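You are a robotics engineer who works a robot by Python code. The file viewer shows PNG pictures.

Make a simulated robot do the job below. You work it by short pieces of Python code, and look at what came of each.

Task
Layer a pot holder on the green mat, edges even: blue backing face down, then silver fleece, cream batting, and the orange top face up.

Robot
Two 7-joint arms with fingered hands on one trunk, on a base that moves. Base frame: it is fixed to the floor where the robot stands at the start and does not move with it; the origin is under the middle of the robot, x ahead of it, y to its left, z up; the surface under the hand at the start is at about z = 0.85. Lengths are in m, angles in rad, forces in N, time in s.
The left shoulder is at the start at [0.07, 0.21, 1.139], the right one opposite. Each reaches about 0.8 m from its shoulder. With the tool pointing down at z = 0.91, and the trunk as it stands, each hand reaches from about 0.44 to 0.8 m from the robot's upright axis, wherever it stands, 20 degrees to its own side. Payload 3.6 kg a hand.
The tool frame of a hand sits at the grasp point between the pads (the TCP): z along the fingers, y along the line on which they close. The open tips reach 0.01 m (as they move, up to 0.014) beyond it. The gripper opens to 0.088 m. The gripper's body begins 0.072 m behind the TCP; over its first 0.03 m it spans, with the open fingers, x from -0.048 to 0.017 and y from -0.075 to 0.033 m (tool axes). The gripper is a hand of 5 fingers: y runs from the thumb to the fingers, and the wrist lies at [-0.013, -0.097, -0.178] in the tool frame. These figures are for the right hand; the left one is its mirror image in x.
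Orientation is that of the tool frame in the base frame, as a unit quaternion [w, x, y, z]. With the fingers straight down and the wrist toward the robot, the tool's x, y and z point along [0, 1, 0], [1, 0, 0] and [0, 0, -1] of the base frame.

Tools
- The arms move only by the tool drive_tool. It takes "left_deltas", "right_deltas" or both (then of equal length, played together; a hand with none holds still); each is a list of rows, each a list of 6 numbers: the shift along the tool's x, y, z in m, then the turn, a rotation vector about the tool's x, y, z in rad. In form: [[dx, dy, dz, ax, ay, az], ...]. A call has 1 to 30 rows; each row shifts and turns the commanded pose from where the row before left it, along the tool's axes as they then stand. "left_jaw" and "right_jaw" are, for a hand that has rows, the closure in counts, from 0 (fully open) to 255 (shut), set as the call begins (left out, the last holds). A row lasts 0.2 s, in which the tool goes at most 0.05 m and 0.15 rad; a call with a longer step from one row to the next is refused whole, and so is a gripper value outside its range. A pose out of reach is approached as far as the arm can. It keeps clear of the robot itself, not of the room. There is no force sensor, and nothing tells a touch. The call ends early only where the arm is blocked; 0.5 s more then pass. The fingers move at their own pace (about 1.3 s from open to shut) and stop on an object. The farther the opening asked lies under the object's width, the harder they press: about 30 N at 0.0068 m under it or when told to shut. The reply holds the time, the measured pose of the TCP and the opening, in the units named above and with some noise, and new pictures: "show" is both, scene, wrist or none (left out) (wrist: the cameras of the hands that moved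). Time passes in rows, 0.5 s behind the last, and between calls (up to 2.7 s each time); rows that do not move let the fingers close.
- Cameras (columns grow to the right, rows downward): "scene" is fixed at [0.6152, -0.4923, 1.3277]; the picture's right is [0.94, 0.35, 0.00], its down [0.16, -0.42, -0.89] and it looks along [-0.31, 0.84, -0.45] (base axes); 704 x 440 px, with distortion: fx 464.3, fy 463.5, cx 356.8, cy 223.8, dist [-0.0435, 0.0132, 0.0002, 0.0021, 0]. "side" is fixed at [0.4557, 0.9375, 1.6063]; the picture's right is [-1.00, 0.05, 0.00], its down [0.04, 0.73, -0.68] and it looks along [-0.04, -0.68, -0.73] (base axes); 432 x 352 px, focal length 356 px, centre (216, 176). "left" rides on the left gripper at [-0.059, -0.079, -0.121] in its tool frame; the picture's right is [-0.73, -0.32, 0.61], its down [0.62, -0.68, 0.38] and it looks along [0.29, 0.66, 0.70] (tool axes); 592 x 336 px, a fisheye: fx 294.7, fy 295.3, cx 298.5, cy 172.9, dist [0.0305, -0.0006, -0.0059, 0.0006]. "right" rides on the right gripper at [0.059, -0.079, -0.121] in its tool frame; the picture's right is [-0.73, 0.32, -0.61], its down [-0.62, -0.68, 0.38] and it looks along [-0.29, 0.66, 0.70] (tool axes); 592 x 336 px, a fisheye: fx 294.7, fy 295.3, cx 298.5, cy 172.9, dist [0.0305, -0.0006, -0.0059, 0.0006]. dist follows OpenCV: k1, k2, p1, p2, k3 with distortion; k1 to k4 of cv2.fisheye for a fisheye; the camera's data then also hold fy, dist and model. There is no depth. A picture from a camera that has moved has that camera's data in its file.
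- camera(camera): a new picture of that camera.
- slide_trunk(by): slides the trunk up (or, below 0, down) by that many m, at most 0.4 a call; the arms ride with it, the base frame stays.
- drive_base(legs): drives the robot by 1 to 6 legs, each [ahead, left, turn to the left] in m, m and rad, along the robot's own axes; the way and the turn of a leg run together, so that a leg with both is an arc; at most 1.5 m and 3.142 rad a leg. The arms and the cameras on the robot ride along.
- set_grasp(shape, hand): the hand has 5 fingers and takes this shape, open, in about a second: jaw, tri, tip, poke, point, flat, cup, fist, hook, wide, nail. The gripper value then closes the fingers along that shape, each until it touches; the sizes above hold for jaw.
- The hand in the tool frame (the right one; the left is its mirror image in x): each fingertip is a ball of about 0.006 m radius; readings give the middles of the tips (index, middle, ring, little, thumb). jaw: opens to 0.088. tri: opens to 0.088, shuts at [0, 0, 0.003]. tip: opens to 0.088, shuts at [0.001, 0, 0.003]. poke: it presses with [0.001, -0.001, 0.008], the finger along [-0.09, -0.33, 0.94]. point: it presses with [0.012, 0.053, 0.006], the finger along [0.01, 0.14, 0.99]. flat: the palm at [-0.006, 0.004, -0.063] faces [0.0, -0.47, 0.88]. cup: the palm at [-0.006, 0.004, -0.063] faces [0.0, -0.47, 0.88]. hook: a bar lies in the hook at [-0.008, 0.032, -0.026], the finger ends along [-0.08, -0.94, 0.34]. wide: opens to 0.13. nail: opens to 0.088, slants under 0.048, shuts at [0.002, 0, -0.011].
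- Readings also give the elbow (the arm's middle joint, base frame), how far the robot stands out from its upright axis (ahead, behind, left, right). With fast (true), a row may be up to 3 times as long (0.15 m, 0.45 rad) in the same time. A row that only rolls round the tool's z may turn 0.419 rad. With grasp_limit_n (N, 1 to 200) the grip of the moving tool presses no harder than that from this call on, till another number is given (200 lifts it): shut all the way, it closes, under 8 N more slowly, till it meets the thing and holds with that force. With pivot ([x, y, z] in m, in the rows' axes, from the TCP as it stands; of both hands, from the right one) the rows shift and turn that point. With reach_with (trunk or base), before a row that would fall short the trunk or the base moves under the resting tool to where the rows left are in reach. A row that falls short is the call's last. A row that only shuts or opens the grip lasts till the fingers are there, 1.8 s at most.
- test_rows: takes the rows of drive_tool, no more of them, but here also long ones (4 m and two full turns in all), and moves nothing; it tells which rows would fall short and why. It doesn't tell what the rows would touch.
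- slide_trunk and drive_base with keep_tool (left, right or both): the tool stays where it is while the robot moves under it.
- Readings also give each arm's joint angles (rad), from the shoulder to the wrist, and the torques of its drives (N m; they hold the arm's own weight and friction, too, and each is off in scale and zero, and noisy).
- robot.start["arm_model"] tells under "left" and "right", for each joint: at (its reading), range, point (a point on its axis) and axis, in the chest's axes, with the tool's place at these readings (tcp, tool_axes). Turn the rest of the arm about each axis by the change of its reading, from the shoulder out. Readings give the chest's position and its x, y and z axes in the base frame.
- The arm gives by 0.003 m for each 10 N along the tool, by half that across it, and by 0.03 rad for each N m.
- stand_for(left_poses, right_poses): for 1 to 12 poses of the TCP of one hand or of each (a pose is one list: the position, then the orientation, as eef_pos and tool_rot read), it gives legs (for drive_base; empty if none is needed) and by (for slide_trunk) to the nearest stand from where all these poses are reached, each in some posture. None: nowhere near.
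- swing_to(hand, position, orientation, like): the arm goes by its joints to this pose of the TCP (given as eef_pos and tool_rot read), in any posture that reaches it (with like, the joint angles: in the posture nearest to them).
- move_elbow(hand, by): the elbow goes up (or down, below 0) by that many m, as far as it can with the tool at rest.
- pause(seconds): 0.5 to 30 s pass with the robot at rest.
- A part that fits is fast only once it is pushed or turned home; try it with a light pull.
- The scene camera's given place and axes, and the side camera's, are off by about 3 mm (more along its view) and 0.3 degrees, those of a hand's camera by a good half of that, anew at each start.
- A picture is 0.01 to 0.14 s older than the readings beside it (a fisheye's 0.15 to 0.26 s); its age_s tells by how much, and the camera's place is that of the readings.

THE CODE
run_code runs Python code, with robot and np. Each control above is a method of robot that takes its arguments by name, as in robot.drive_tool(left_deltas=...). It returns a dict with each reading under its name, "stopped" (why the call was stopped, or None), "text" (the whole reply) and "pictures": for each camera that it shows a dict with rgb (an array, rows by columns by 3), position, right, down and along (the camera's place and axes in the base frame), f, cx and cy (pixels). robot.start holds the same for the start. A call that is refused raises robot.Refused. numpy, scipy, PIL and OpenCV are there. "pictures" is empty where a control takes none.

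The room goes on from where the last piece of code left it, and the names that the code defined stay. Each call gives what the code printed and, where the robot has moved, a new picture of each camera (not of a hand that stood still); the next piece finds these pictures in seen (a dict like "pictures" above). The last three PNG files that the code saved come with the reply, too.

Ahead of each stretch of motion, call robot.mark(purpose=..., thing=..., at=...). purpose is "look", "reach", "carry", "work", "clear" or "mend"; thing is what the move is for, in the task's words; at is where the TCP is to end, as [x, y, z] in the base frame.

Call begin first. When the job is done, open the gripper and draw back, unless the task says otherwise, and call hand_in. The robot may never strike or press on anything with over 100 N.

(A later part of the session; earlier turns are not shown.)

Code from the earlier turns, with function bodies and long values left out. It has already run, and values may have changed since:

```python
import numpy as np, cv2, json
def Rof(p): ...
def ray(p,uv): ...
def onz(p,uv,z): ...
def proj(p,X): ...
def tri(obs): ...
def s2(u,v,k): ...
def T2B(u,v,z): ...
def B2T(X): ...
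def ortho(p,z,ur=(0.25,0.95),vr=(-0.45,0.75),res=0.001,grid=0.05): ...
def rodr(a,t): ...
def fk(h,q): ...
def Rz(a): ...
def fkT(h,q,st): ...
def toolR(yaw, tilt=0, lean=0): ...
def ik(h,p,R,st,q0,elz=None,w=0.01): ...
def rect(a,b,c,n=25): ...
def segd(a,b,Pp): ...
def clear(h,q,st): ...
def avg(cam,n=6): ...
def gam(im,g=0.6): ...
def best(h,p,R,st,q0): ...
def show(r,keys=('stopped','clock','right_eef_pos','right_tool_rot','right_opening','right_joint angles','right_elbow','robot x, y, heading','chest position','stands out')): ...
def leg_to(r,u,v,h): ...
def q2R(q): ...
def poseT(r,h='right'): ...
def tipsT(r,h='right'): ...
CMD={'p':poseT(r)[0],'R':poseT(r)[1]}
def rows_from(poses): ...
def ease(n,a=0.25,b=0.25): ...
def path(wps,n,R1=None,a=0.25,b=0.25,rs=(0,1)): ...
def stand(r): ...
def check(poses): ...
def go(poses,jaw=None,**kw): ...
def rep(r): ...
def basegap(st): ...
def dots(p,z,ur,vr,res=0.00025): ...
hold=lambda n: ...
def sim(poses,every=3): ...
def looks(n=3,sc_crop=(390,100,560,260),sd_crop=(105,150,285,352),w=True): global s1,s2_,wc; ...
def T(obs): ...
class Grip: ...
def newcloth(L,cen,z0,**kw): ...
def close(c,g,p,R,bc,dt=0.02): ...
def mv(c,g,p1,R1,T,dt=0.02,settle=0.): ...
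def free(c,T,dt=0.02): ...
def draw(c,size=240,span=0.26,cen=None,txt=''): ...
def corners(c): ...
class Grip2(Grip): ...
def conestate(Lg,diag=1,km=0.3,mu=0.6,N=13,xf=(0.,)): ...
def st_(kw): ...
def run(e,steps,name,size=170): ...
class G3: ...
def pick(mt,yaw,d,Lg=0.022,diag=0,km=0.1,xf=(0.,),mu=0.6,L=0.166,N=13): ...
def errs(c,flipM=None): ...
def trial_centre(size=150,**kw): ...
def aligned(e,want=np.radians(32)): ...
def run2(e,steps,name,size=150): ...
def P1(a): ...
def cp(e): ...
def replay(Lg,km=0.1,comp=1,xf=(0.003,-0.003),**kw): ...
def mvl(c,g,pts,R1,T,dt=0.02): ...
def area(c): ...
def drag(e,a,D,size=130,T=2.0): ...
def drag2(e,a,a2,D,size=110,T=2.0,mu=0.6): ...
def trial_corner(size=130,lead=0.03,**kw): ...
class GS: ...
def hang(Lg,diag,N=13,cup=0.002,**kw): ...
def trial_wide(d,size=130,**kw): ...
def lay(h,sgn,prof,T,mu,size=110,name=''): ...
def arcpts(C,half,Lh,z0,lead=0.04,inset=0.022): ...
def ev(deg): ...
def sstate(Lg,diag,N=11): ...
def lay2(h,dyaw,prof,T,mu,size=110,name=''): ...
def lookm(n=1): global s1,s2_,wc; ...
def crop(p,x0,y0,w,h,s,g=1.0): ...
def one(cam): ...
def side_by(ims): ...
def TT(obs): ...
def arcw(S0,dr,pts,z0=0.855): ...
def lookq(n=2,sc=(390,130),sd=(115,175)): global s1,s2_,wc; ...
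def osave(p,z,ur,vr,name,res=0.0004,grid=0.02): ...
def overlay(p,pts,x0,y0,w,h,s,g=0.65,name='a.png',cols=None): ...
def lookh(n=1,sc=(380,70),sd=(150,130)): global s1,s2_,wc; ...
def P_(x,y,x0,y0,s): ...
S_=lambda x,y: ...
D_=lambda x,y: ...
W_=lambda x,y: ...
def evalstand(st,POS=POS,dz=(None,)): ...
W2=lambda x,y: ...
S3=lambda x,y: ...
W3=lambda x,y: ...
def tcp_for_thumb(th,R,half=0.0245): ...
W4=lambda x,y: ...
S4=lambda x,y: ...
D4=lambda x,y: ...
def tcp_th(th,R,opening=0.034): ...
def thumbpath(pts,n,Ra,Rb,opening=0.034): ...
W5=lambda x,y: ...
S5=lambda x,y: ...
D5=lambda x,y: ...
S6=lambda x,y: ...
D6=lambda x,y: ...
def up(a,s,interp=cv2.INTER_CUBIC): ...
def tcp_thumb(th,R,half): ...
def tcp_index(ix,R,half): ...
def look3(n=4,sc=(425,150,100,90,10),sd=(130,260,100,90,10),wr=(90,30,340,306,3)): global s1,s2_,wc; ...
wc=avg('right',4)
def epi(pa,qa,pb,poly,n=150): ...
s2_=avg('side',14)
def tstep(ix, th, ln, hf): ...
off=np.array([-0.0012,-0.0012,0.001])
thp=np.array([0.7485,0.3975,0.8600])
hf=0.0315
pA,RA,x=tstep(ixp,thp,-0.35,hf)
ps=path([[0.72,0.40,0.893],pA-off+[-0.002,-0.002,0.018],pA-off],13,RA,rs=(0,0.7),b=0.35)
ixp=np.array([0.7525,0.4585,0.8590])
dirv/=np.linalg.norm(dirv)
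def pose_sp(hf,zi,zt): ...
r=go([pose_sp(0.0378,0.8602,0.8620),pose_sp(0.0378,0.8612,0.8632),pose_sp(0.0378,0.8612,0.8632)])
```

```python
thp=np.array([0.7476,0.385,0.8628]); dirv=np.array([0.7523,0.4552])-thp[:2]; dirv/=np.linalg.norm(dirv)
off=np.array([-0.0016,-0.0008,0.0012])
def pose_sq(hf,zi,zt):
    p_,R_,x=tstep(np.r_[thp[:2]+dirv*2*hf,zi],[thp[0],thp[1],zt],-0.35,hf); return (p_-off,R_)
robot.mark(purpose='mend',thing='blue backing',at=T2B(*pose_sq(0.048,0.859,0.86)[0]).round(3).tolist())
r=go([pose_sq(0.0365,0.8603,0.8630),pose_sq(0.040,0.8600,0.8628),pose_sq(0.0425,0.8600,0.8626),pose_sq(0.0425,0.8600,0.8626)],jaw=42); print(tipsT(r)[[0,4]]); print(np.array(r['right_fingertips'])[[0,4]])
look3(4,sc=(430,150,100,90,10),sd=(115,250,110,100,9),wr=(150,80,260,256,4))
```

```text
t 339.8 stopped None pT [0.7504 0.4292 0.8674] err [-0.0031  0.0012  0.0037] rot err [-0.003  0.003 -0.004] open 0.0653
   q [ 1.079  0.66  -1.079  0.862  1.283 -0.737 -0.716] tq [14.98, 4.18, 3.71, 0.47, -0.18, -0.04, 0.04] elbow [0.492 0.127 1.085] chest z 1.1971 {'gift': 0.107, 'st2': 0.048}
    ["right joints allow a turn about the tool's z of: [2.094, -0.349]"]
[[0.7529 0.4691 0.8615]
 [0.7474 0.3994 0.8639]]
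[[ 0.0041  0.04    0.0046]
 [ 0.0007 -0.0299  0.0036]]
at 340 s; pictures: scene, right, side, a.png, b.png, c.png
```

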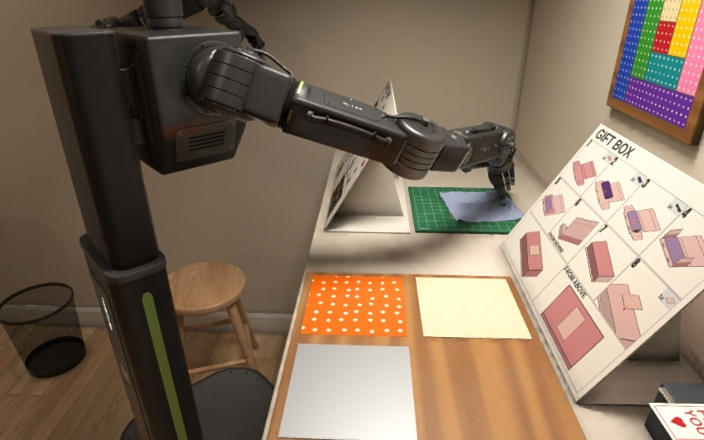

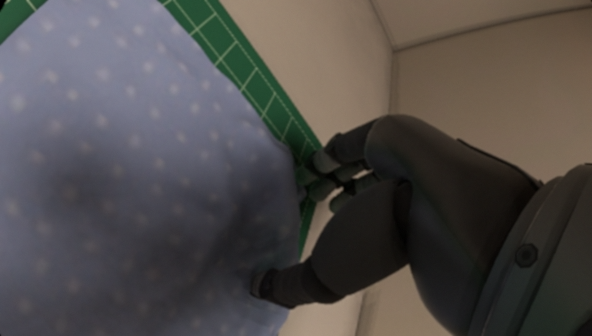

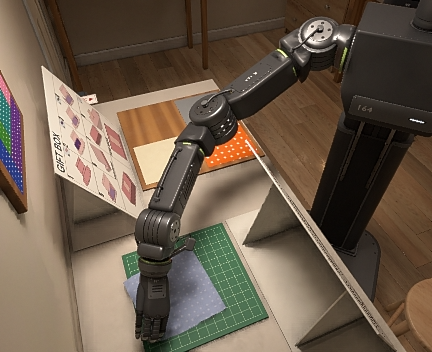

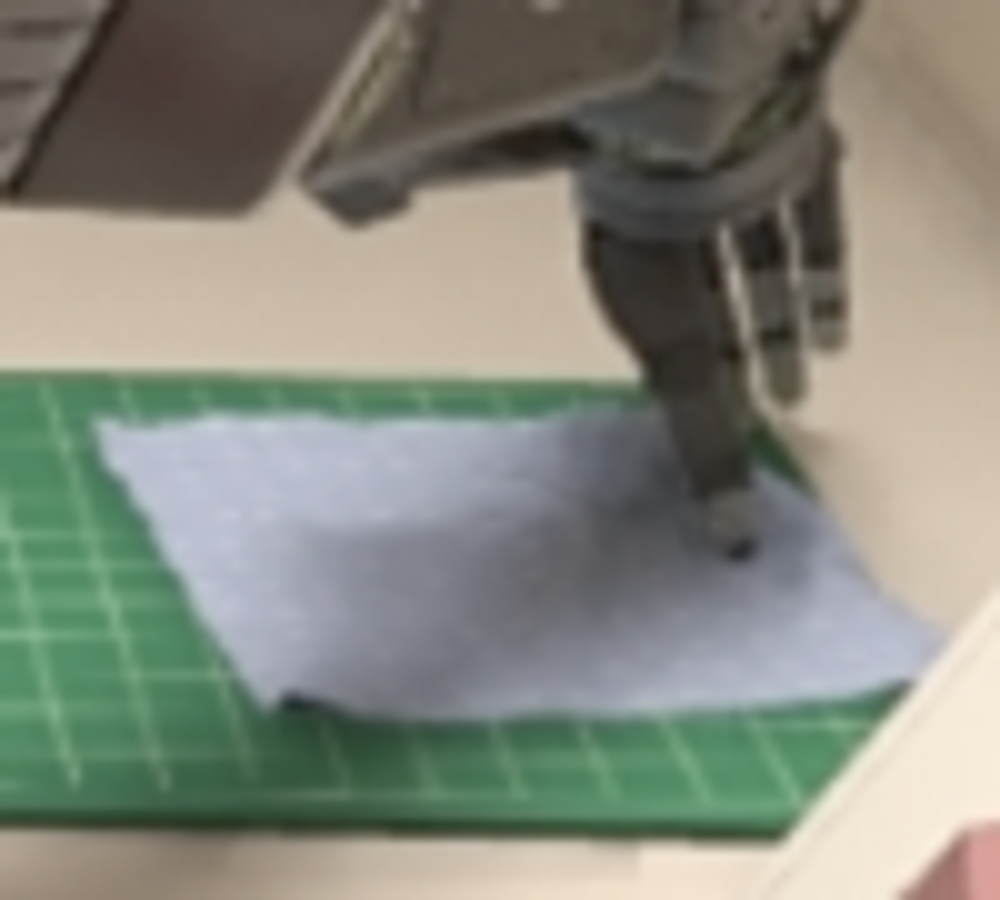

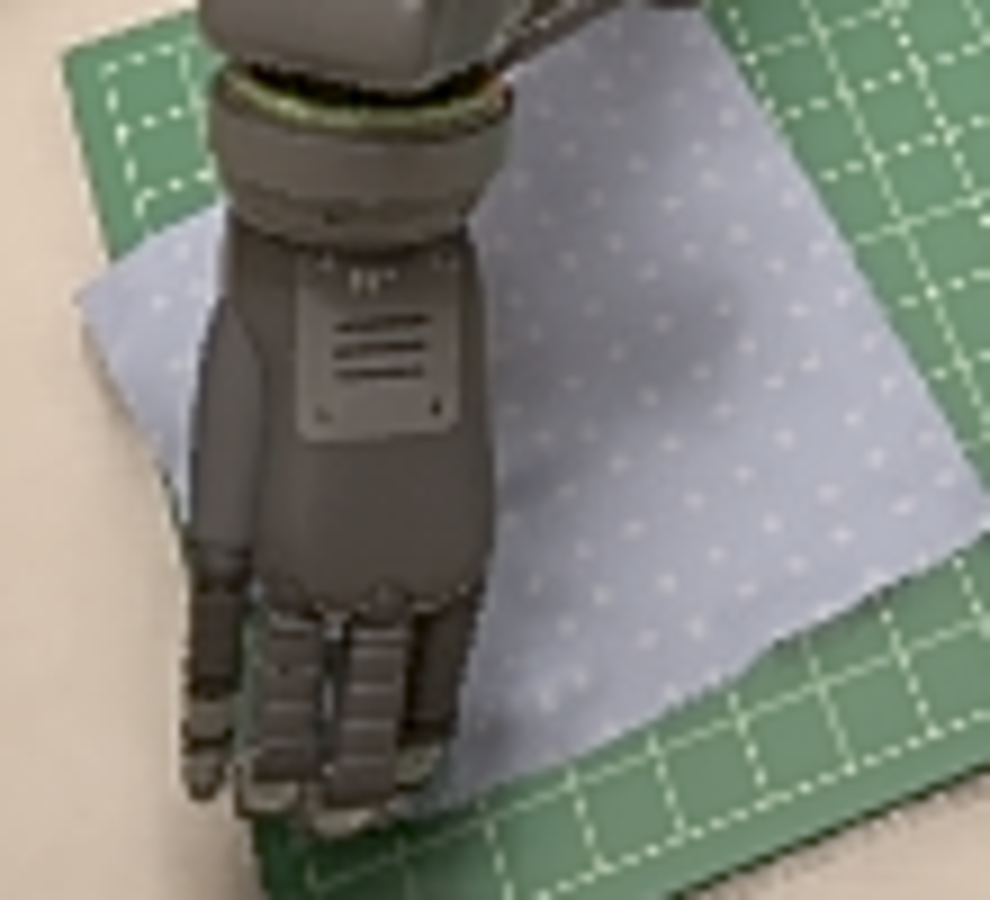

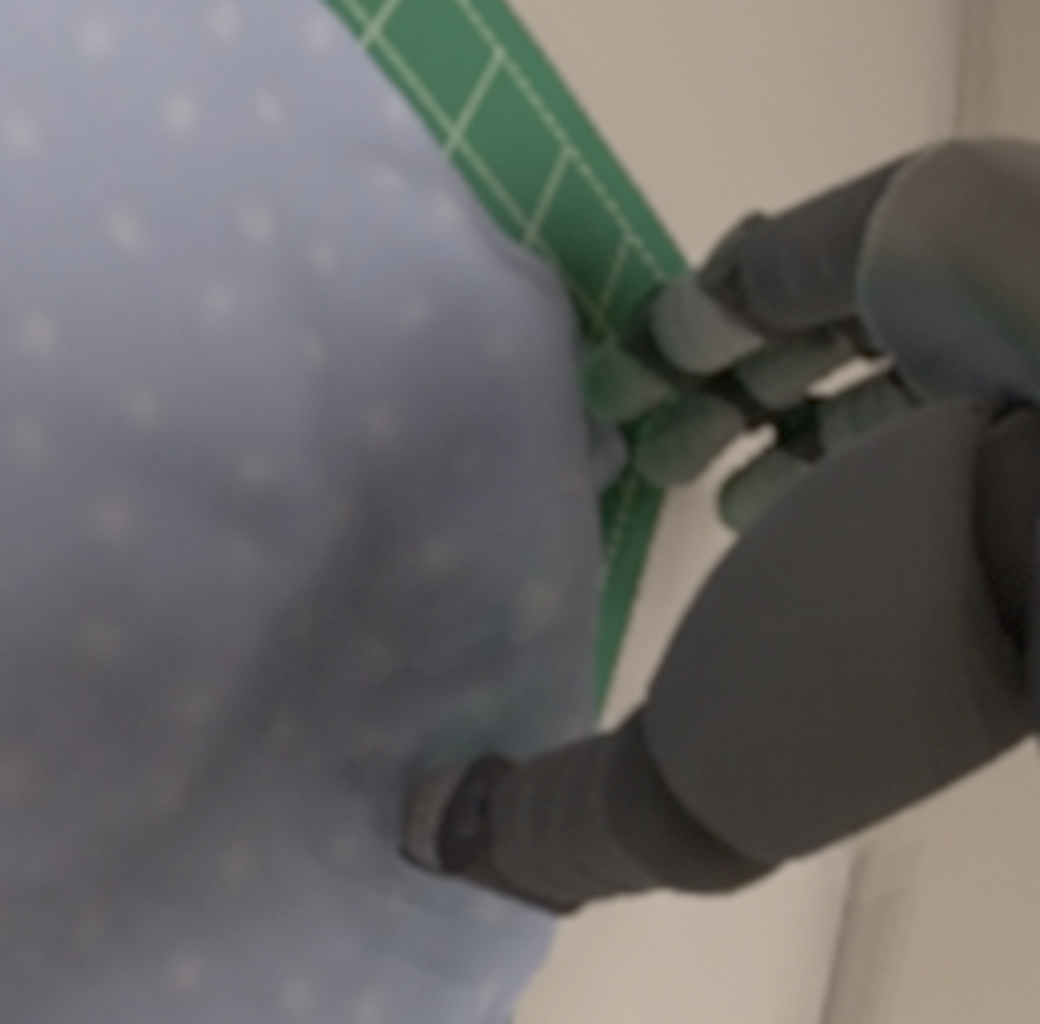

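```python
ps=[]
p0,R0=CMD['p'].copy(),CMD['R'].copy()
for k,d in enumerate([0.003,0.007,0.011,0.013]):
    ps.append((p0+np.r_[dirv*d,0.0004],R0))
r=go(ps,jaw=10); print(tipsT(r)[[0,4]]); print(np.array(r['right_fingertips'])[[0,4]])
look3(4,sc=(430,150,100,90,10),sd=(115,250,110,100,9),wr=(150,80,260,256,4))
```

```text
t 341.3 stopped None pT [0.7518 0.4404 0.8666] err [-0.0026 -0.0005  0.0025] rot err [ 0.003  0.002 -0.005] open 0.0808
   q [ 1.101  0.606 -1.079  0.787  1.283 -0.74  -0.742] tq [19.03, 2.22, 4.6, 1.14, 0.02, 0.31, 0.11] elbow [0.488 0.144 1.09 ] chest z 1.1967 {'gift': 0.115, 'st2': 0.034}
    ["right joints allow a turn about the tool's z of: [1.92, -0.175]"]
[[0.7534 0.4902 0.8629]
 [0.7465 0.392  0.8649]]
[[ 0.0052  0.0497  0.0014]
 [ 0.0002 -0.0487  0.0023]]
at 341 s; pictures: scene, right, side, a.png, b.png, c.png
```

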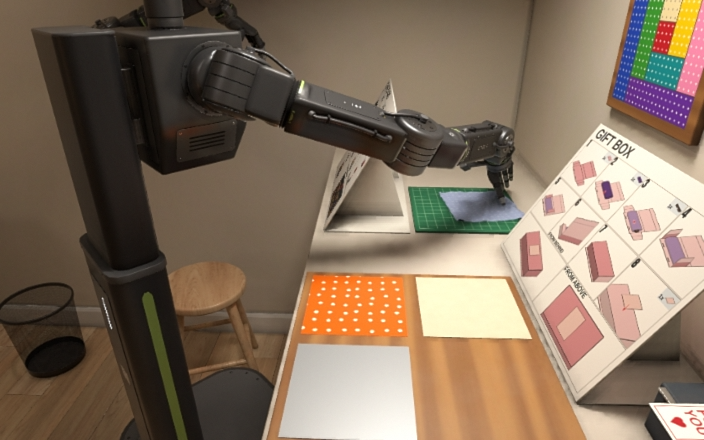

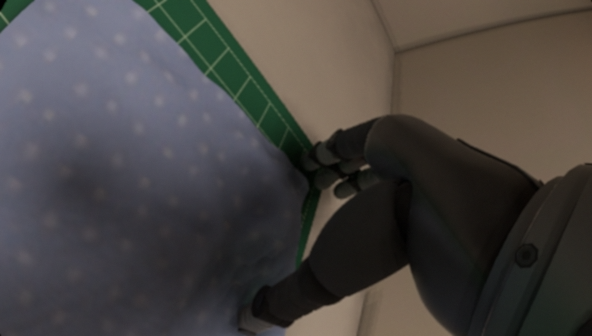

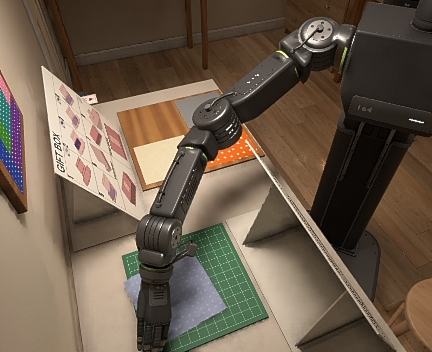

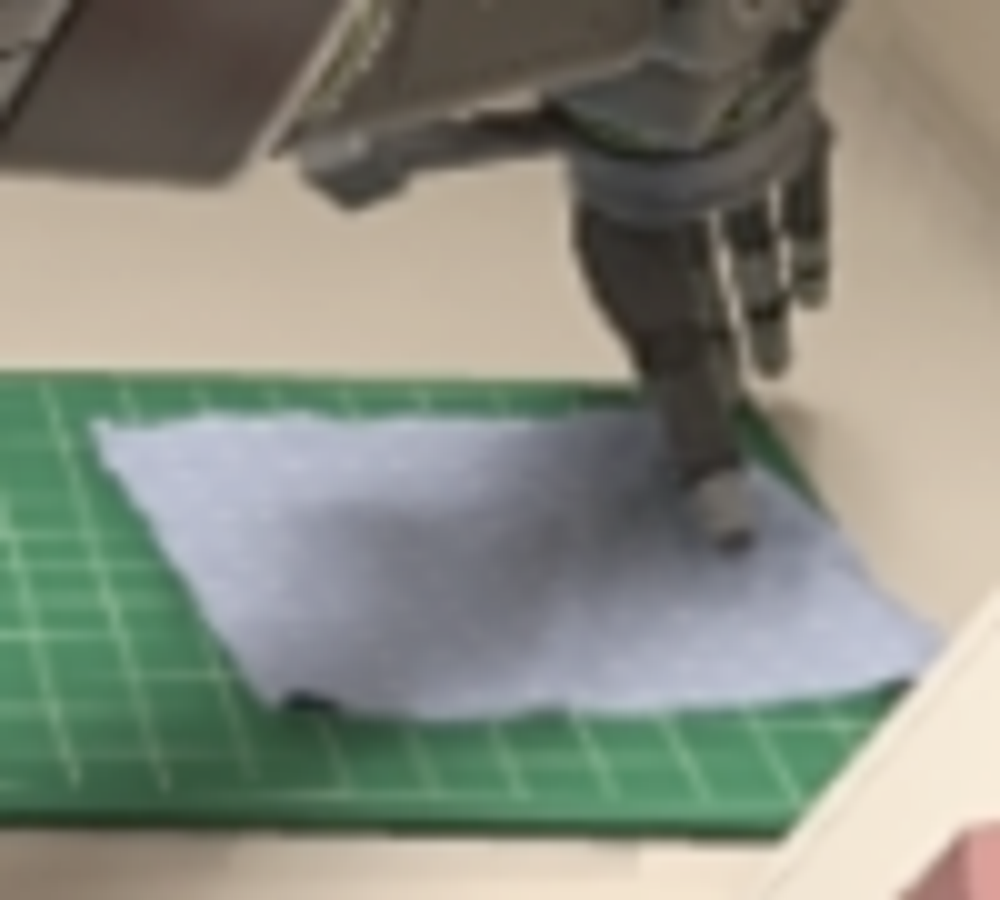

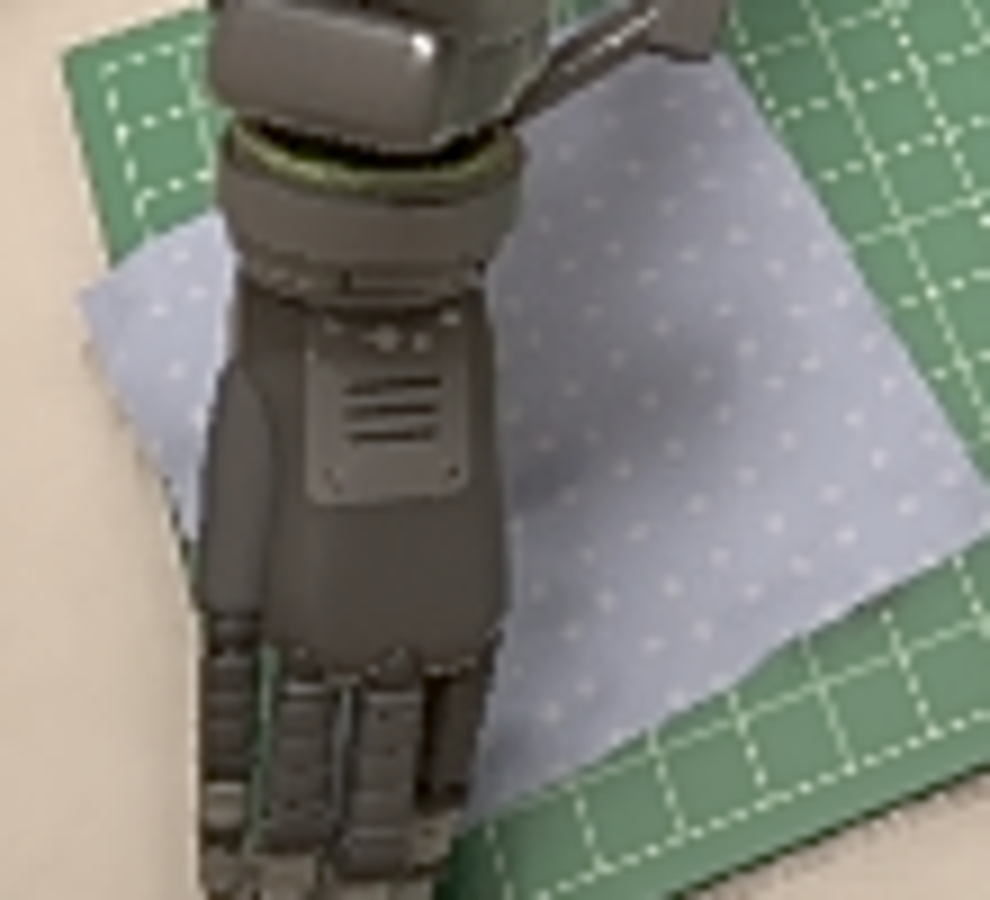

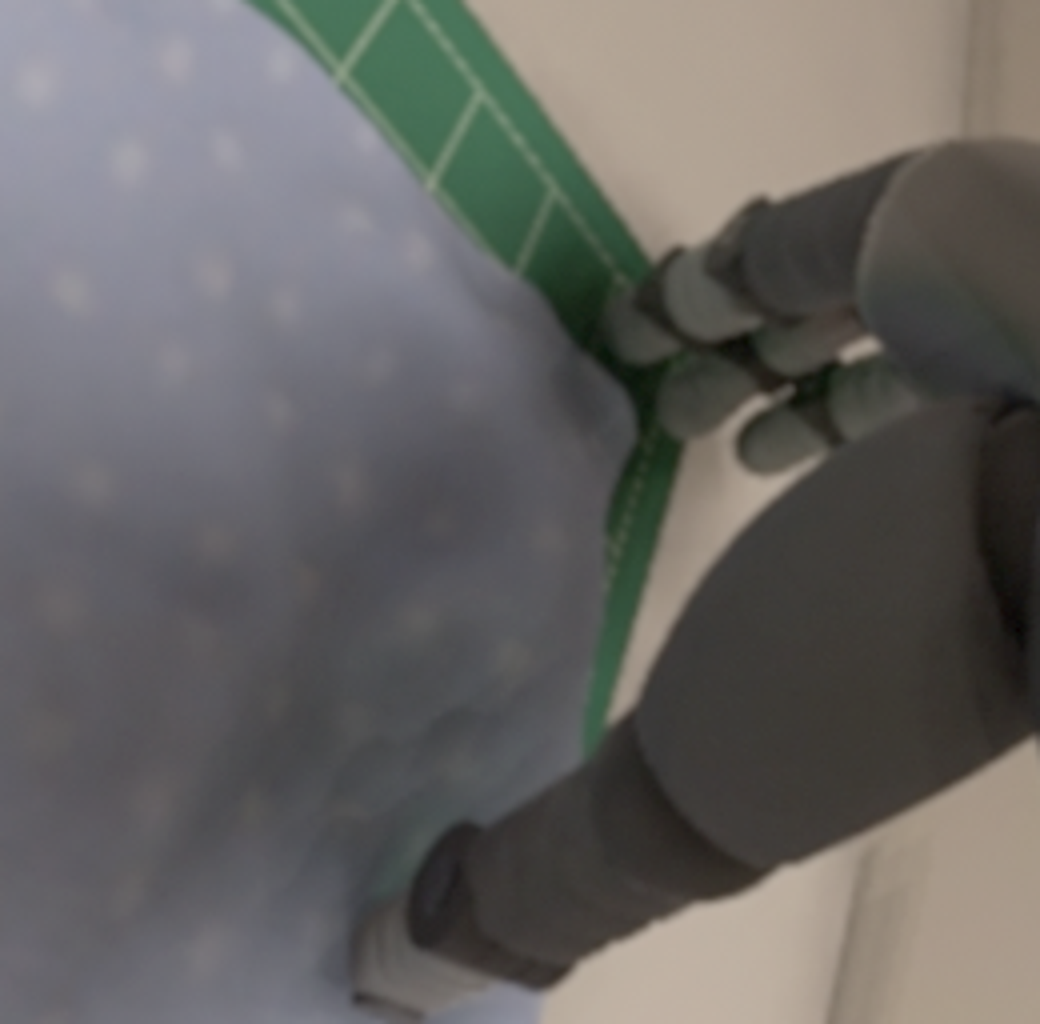

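```python
Rd=toolR(np.radians(68),0.0,0.0)
ps=path([[0.751,0.437,0.884],[0.71,0.39,0.895],[0.672,0.365,0.885]],10,Rd,rs=(0.1,0.95))
check(ps)
robot.mark(purpose='mend',thing='blue backing',at=T2B(0.672,0.365,0.866).round(3).tolist())
r=go(ps[:2]); r=go(ps[2:],jaw=130); print(tipsT(r))
look3(8,sc=(430,150,100,90,10),sd=(125,285,70,65,14),wr=(100,30,400,276,3))
osave(s2_,0.856,(0.58,0.81),(0.27,0.51),'c.png',res=0.00025)
```

```text
max step 0.0176 0.068
every row is in reach
right fingertips at the last pose, as now bent (base frame): [[0.516, 0.609, 0.885], [0.53, 0.607, 0.884], [0.544, 0.608, 0.887], [0.557, 0.605, 0.903], [0.515, 0.511, 0.885]]
t 342.3 stopped None pT [0.751  0.4391 0.8793] err [-0.0018 -0.0001  0.0013] rot err [ 0.003 -0.001 -0.007] open 0.0832
   q [ 1.133  0.646 -1.136  0.85   1.299 -0.749 -0.688] tq [18.8, 2.84, 5.05, 1.14, 0.13, 0.29, 0.13] elbow [0.493 0.132 1.097] chest z 1.1951 {'gift': 0.118, 'st2': 0.04}
    ["right joints allow a turn about the tool's z of: [1.92, -0.349]"]
t 344.4 stopped None pT [0.6699 0.3652 0.8869] err [-0.0021  0.0002  0.0019] rot err [ 0.004 -0.    -0.006] open 0.0427
   q [ 0.956  0.998 -1.068  1.414  1.318 -0.852 -0.094] tq [13.73, 4.62, 7.16, 0.61, 0.11, 0.36, 0.05] elbow [0.493 0.022 1.099] chest z 1.1954 {'gift': 0.111, 'st2': 0.087}
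    ["right joints allow a turn about the tool's z of: [2.269, -1.047]"]
[[0.6759 0.3921 0.8841]
 [0.689  0.3885 0.8836]
 [0.7019 0.383  0.8873]
 [0.7144 0.3794 0.8962]
 [0.6594 0.34   0.8845]]
at 344 s; pictures: scene, right, side, a.png, b.png, c.png
```

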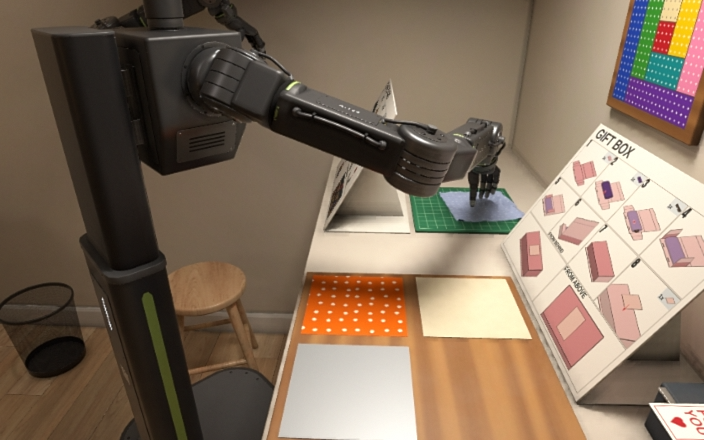

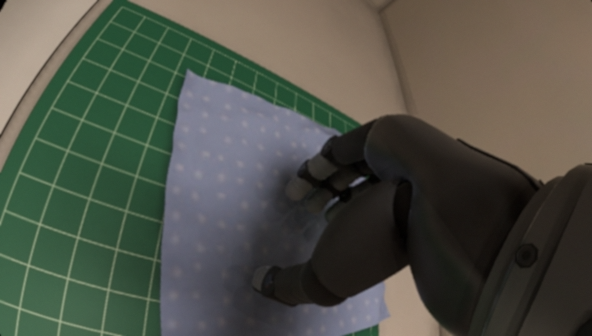

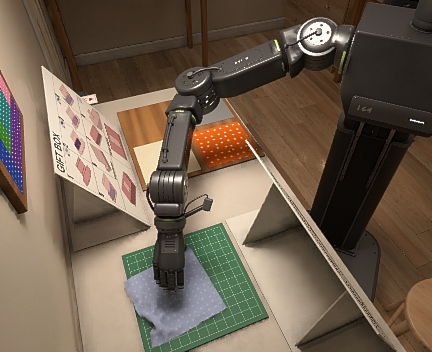

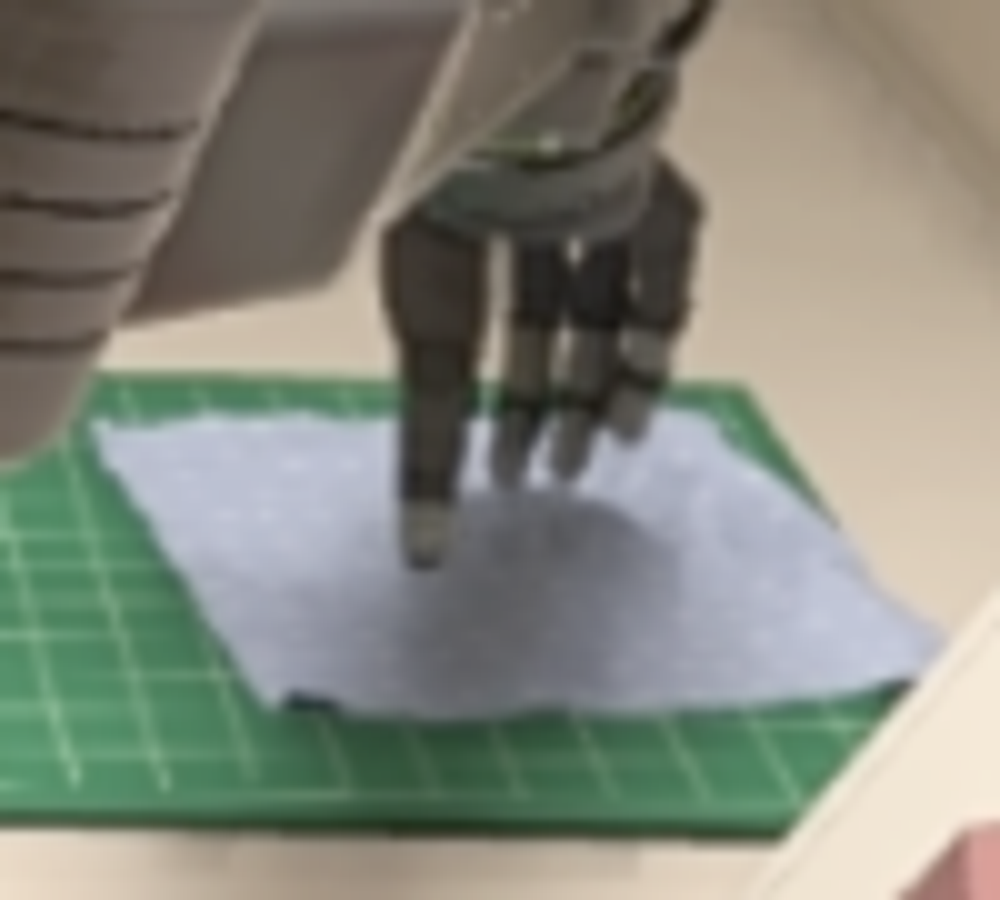

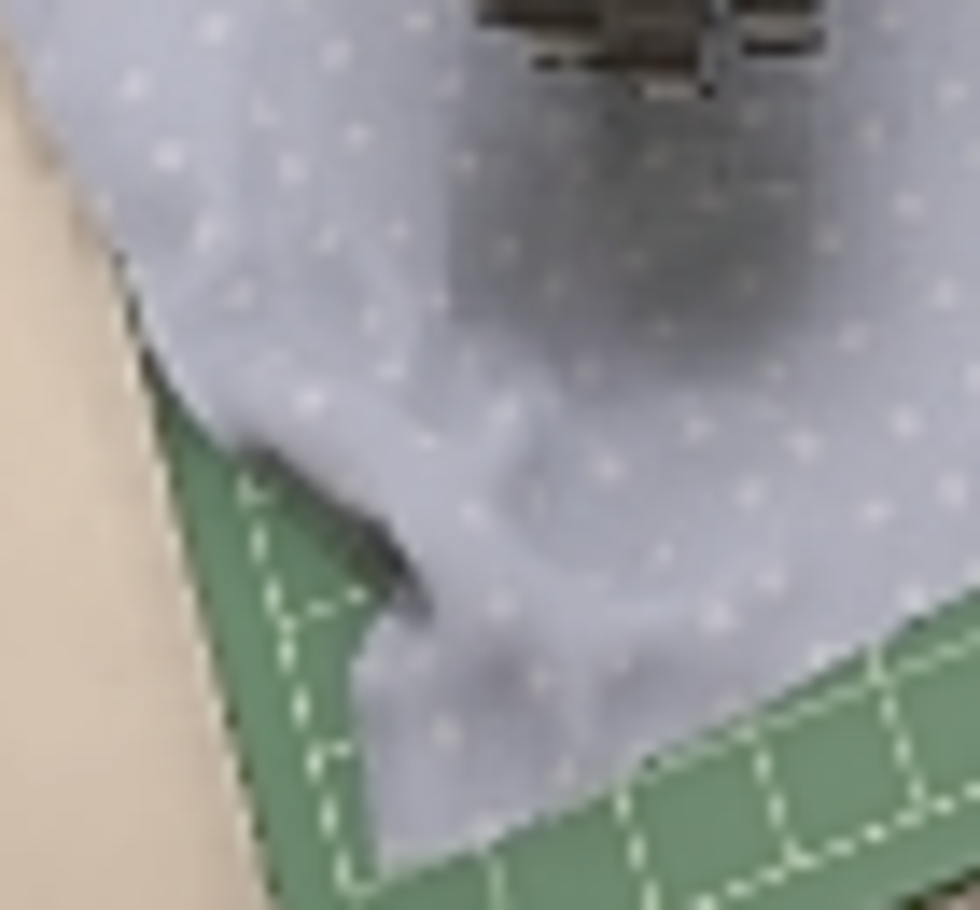

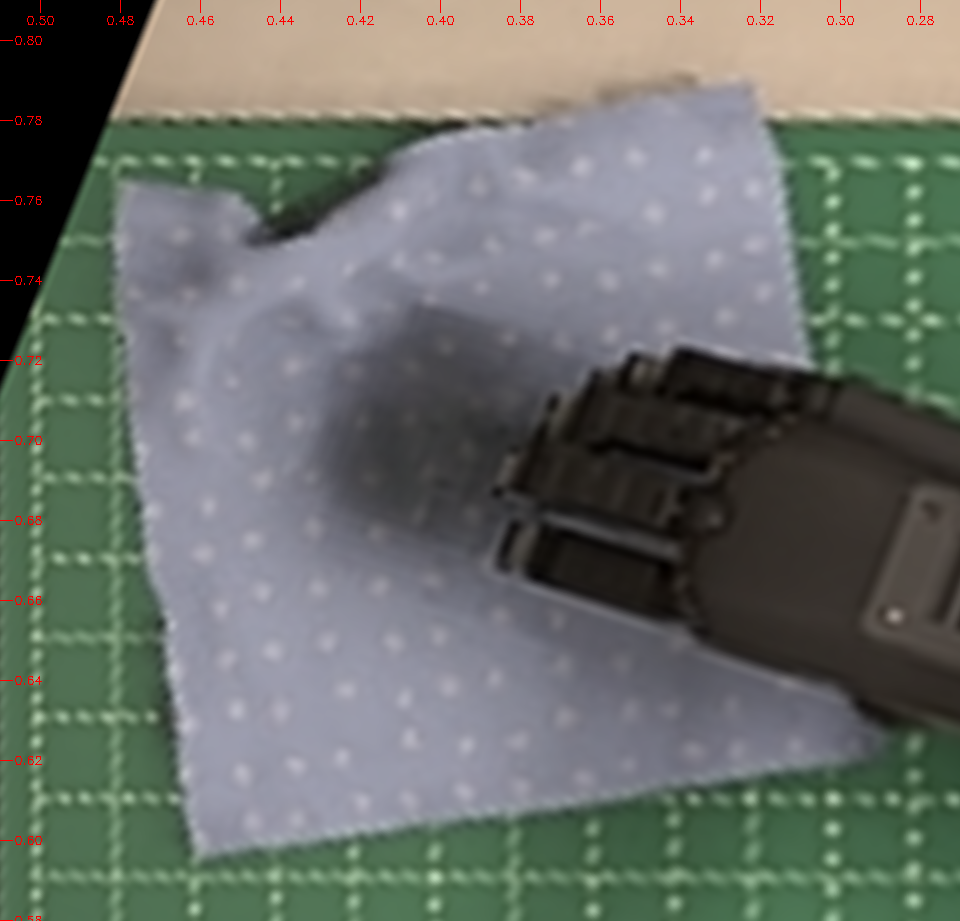

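```python
Rd=toolR(np.radians(68),0.008,0.0); zc=0.8630
robot.mark(purpose='mend',thing='blue backing',at=T2B(0.718,0.365,zc).round(3).tolist())
ps=path([[0.672,0.365,zc]],4,Rd,a=0.2,b=0.45)
r=go(ps+[ps[-1]]); print(tipsT(r)[[0,1,4]])
ps=path([[0.718,0.362,zc]],7,Rd)
r=go(ps); print(tipsT(r)[[0,1,4]])
look3(6,sc=(440,150,100,90,10),sd=(110,285,75,67,13),wr=(100,30,400,276,3))
```

```text
t 345.6 stopped None pT [0.6706 0.3642 0.8662] err [-0.0014 -0.0008  0.0032] rot err [ 0.006  0.004 -0.006] open 0.0427
   q [ 0.92   0.979 -1.07   1.379  1.318 -0.801 -0.119] tq [13.47, 4.15, 6.15, 0.61, 0.05, 0.21, 0.05] elbow [0.49  0.025 1.089] chest z 1.1954 {'gift': 0.102, 'st2': 0.082}
    ["right joints allow a turn about the tool's z of: [1.222, -1.047]"]
[[0.6765 0.3911 0.8636]
 [0.6896 0.3876 0.863 ]
 [0.66   0.3391 0.8637]]
t 347.5 stopped None pT [0.7163 0.3617 0.8658] err [-0.0017 -0.0003  0.0028] rot err [ 0.006  0.004 -0.008] open 0.0429
   q [ 0.988  0.894 -1.066  1.112  1.468 -0.824 -0.37 ] tq [14.19, 5.16, 5.63, 0.39, -0.11, 0.32, 0.08] elbow [0.495 0.051 1.09 ] chest z 1.1953 {'gift': 0.065, 'st2': 0.109}
    ["right joints allow a turn about the tool's z of: [2.269, -0.524]"]
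[[0.7227 0.3897 0.8629]
 [0.7357 0.3828 0.8625]
 [0.7058 0.3358 0.8641]]
at 348 s; pictures: scene, right, side, a.png, b.png, c.png
```

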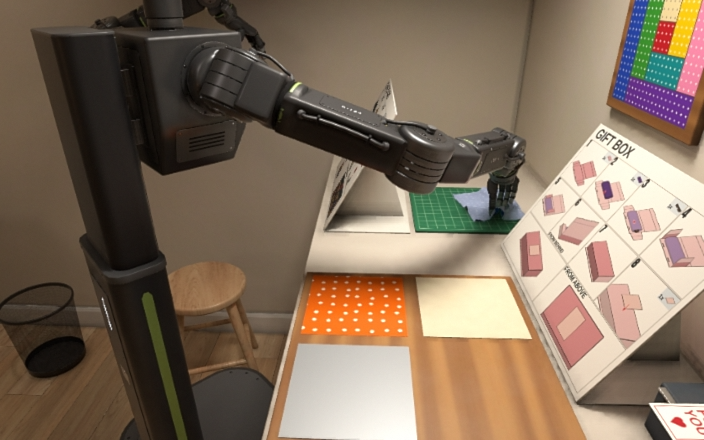

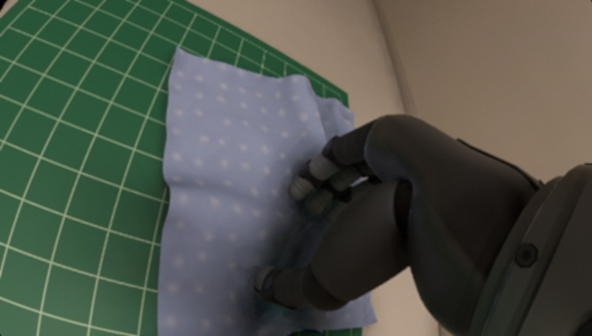

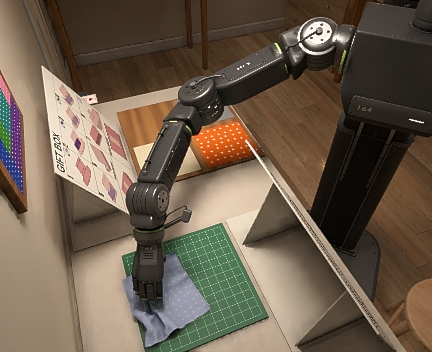

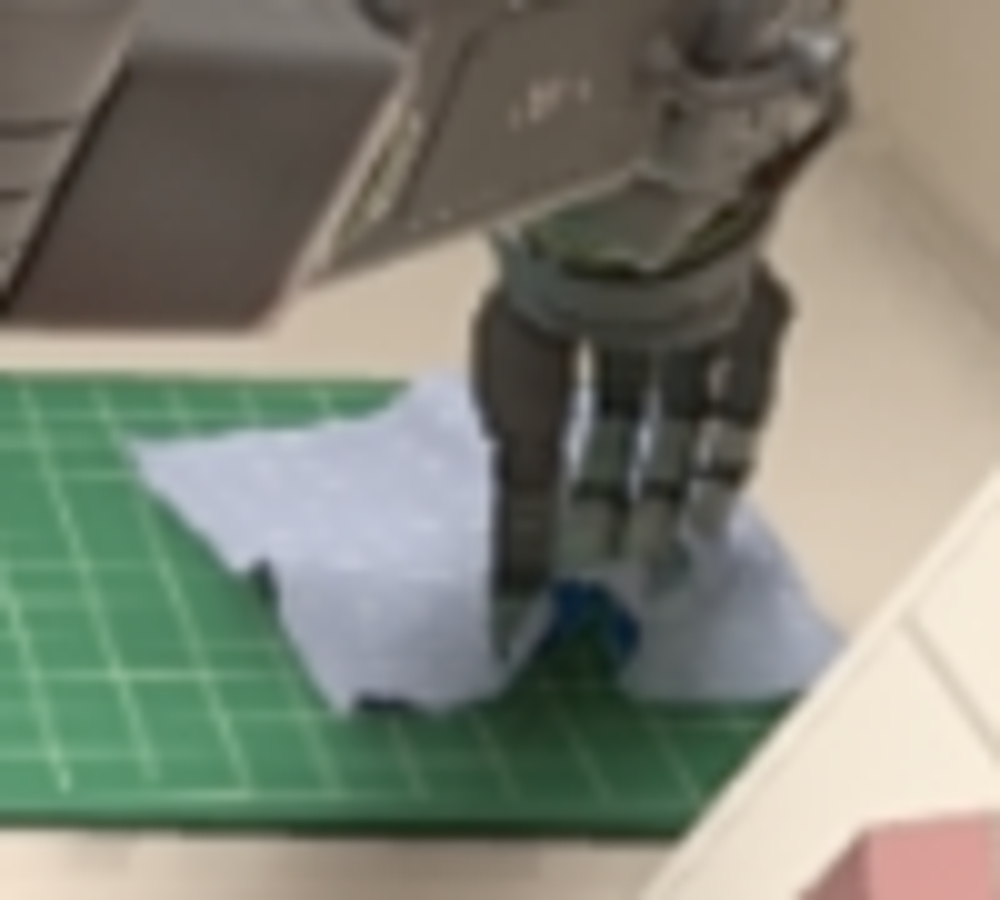

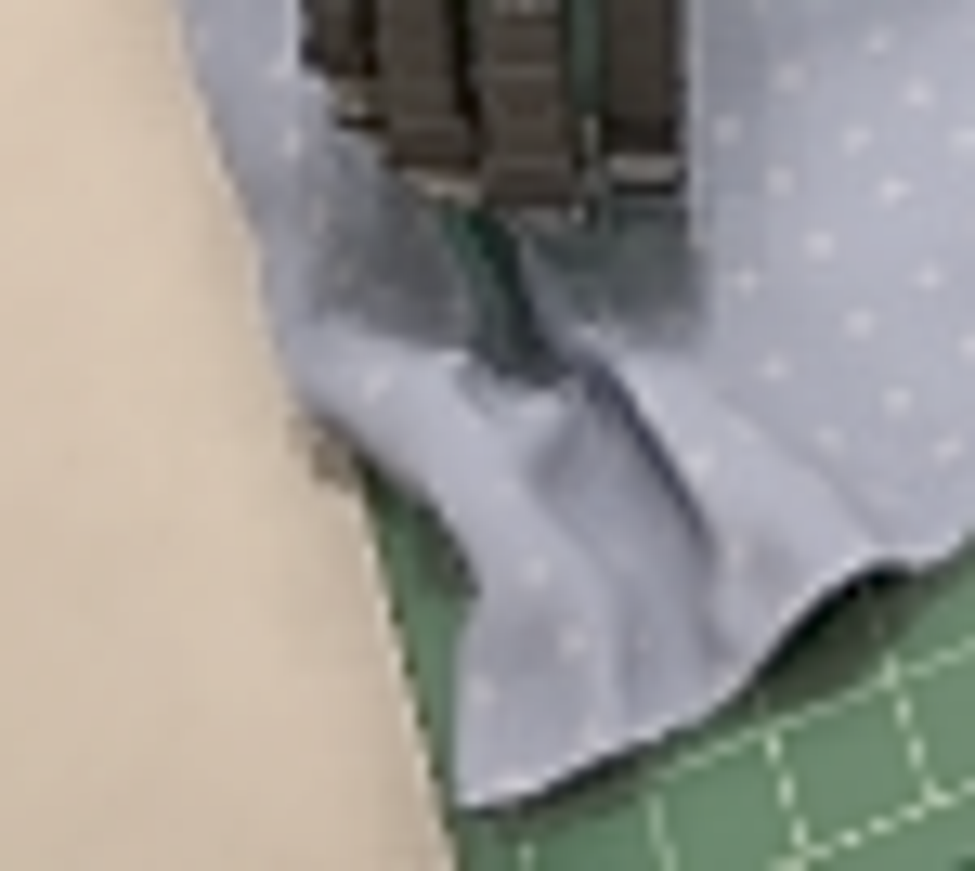

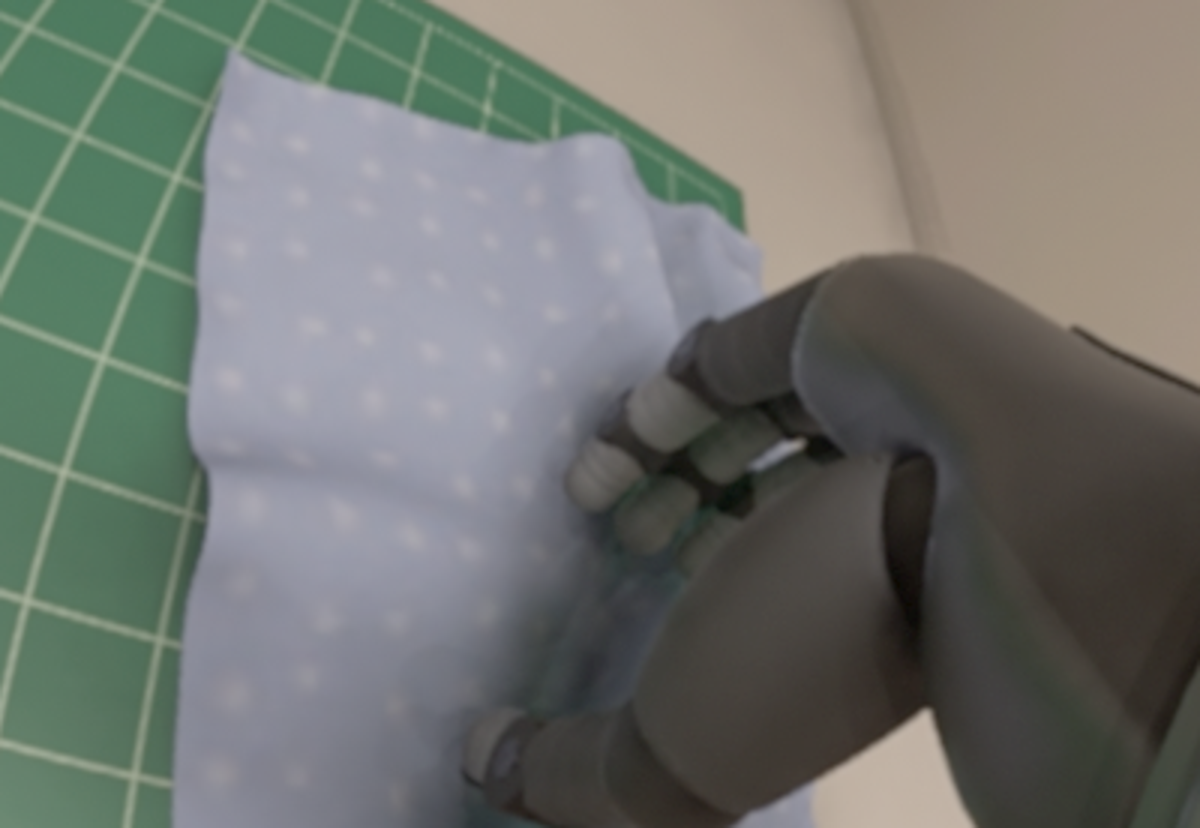

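```python
robot.mark(purpose='mend',thing='blue backing',at=T2B(0.664,0.365,zc).round(3).tolist())
ps=path([[0.664,0.365,zc]],9,Rd)
r=go(ps); print(tipsT(r)[[0,1,4]])
look3(6,sc=(425,150,100,90,10),sd=(110,285,75,67,13),wr=(100,30,400,276,3))
osave(s2_,0.856,(0.56,0.81),(0.26,0.51),'b.png',res=0.00025)
```

```text
t 350.3 stopped None pT [0.6624 0.3643 0.867 ] err [-0.0016 -0.0007  0.004 ] rot err [ 0.002  0.    -0.002] open 0.0429
   q [ 0.923  1.002 -1.1    1.424  1.297 -0.782 -0.07 ] tq [11.46, 4.14, 5.16, 1.19, 0.3, -0.01, 0.08] elbow [0.493 0.018 1.094] chest z 1.1953 {'gift': 0.106, 'st2': 0.075}
    ["right joints allow a turn about the tool's z of: [1.222, -1.047]"]
[[0.669  0.3922 0.8642]
 [0.6821 0.3863 0.8631]
 [0.6517 0.3384 0.8652]]
at 350 s; pictures: scene, right, side, a.png, c.png, b.png
```

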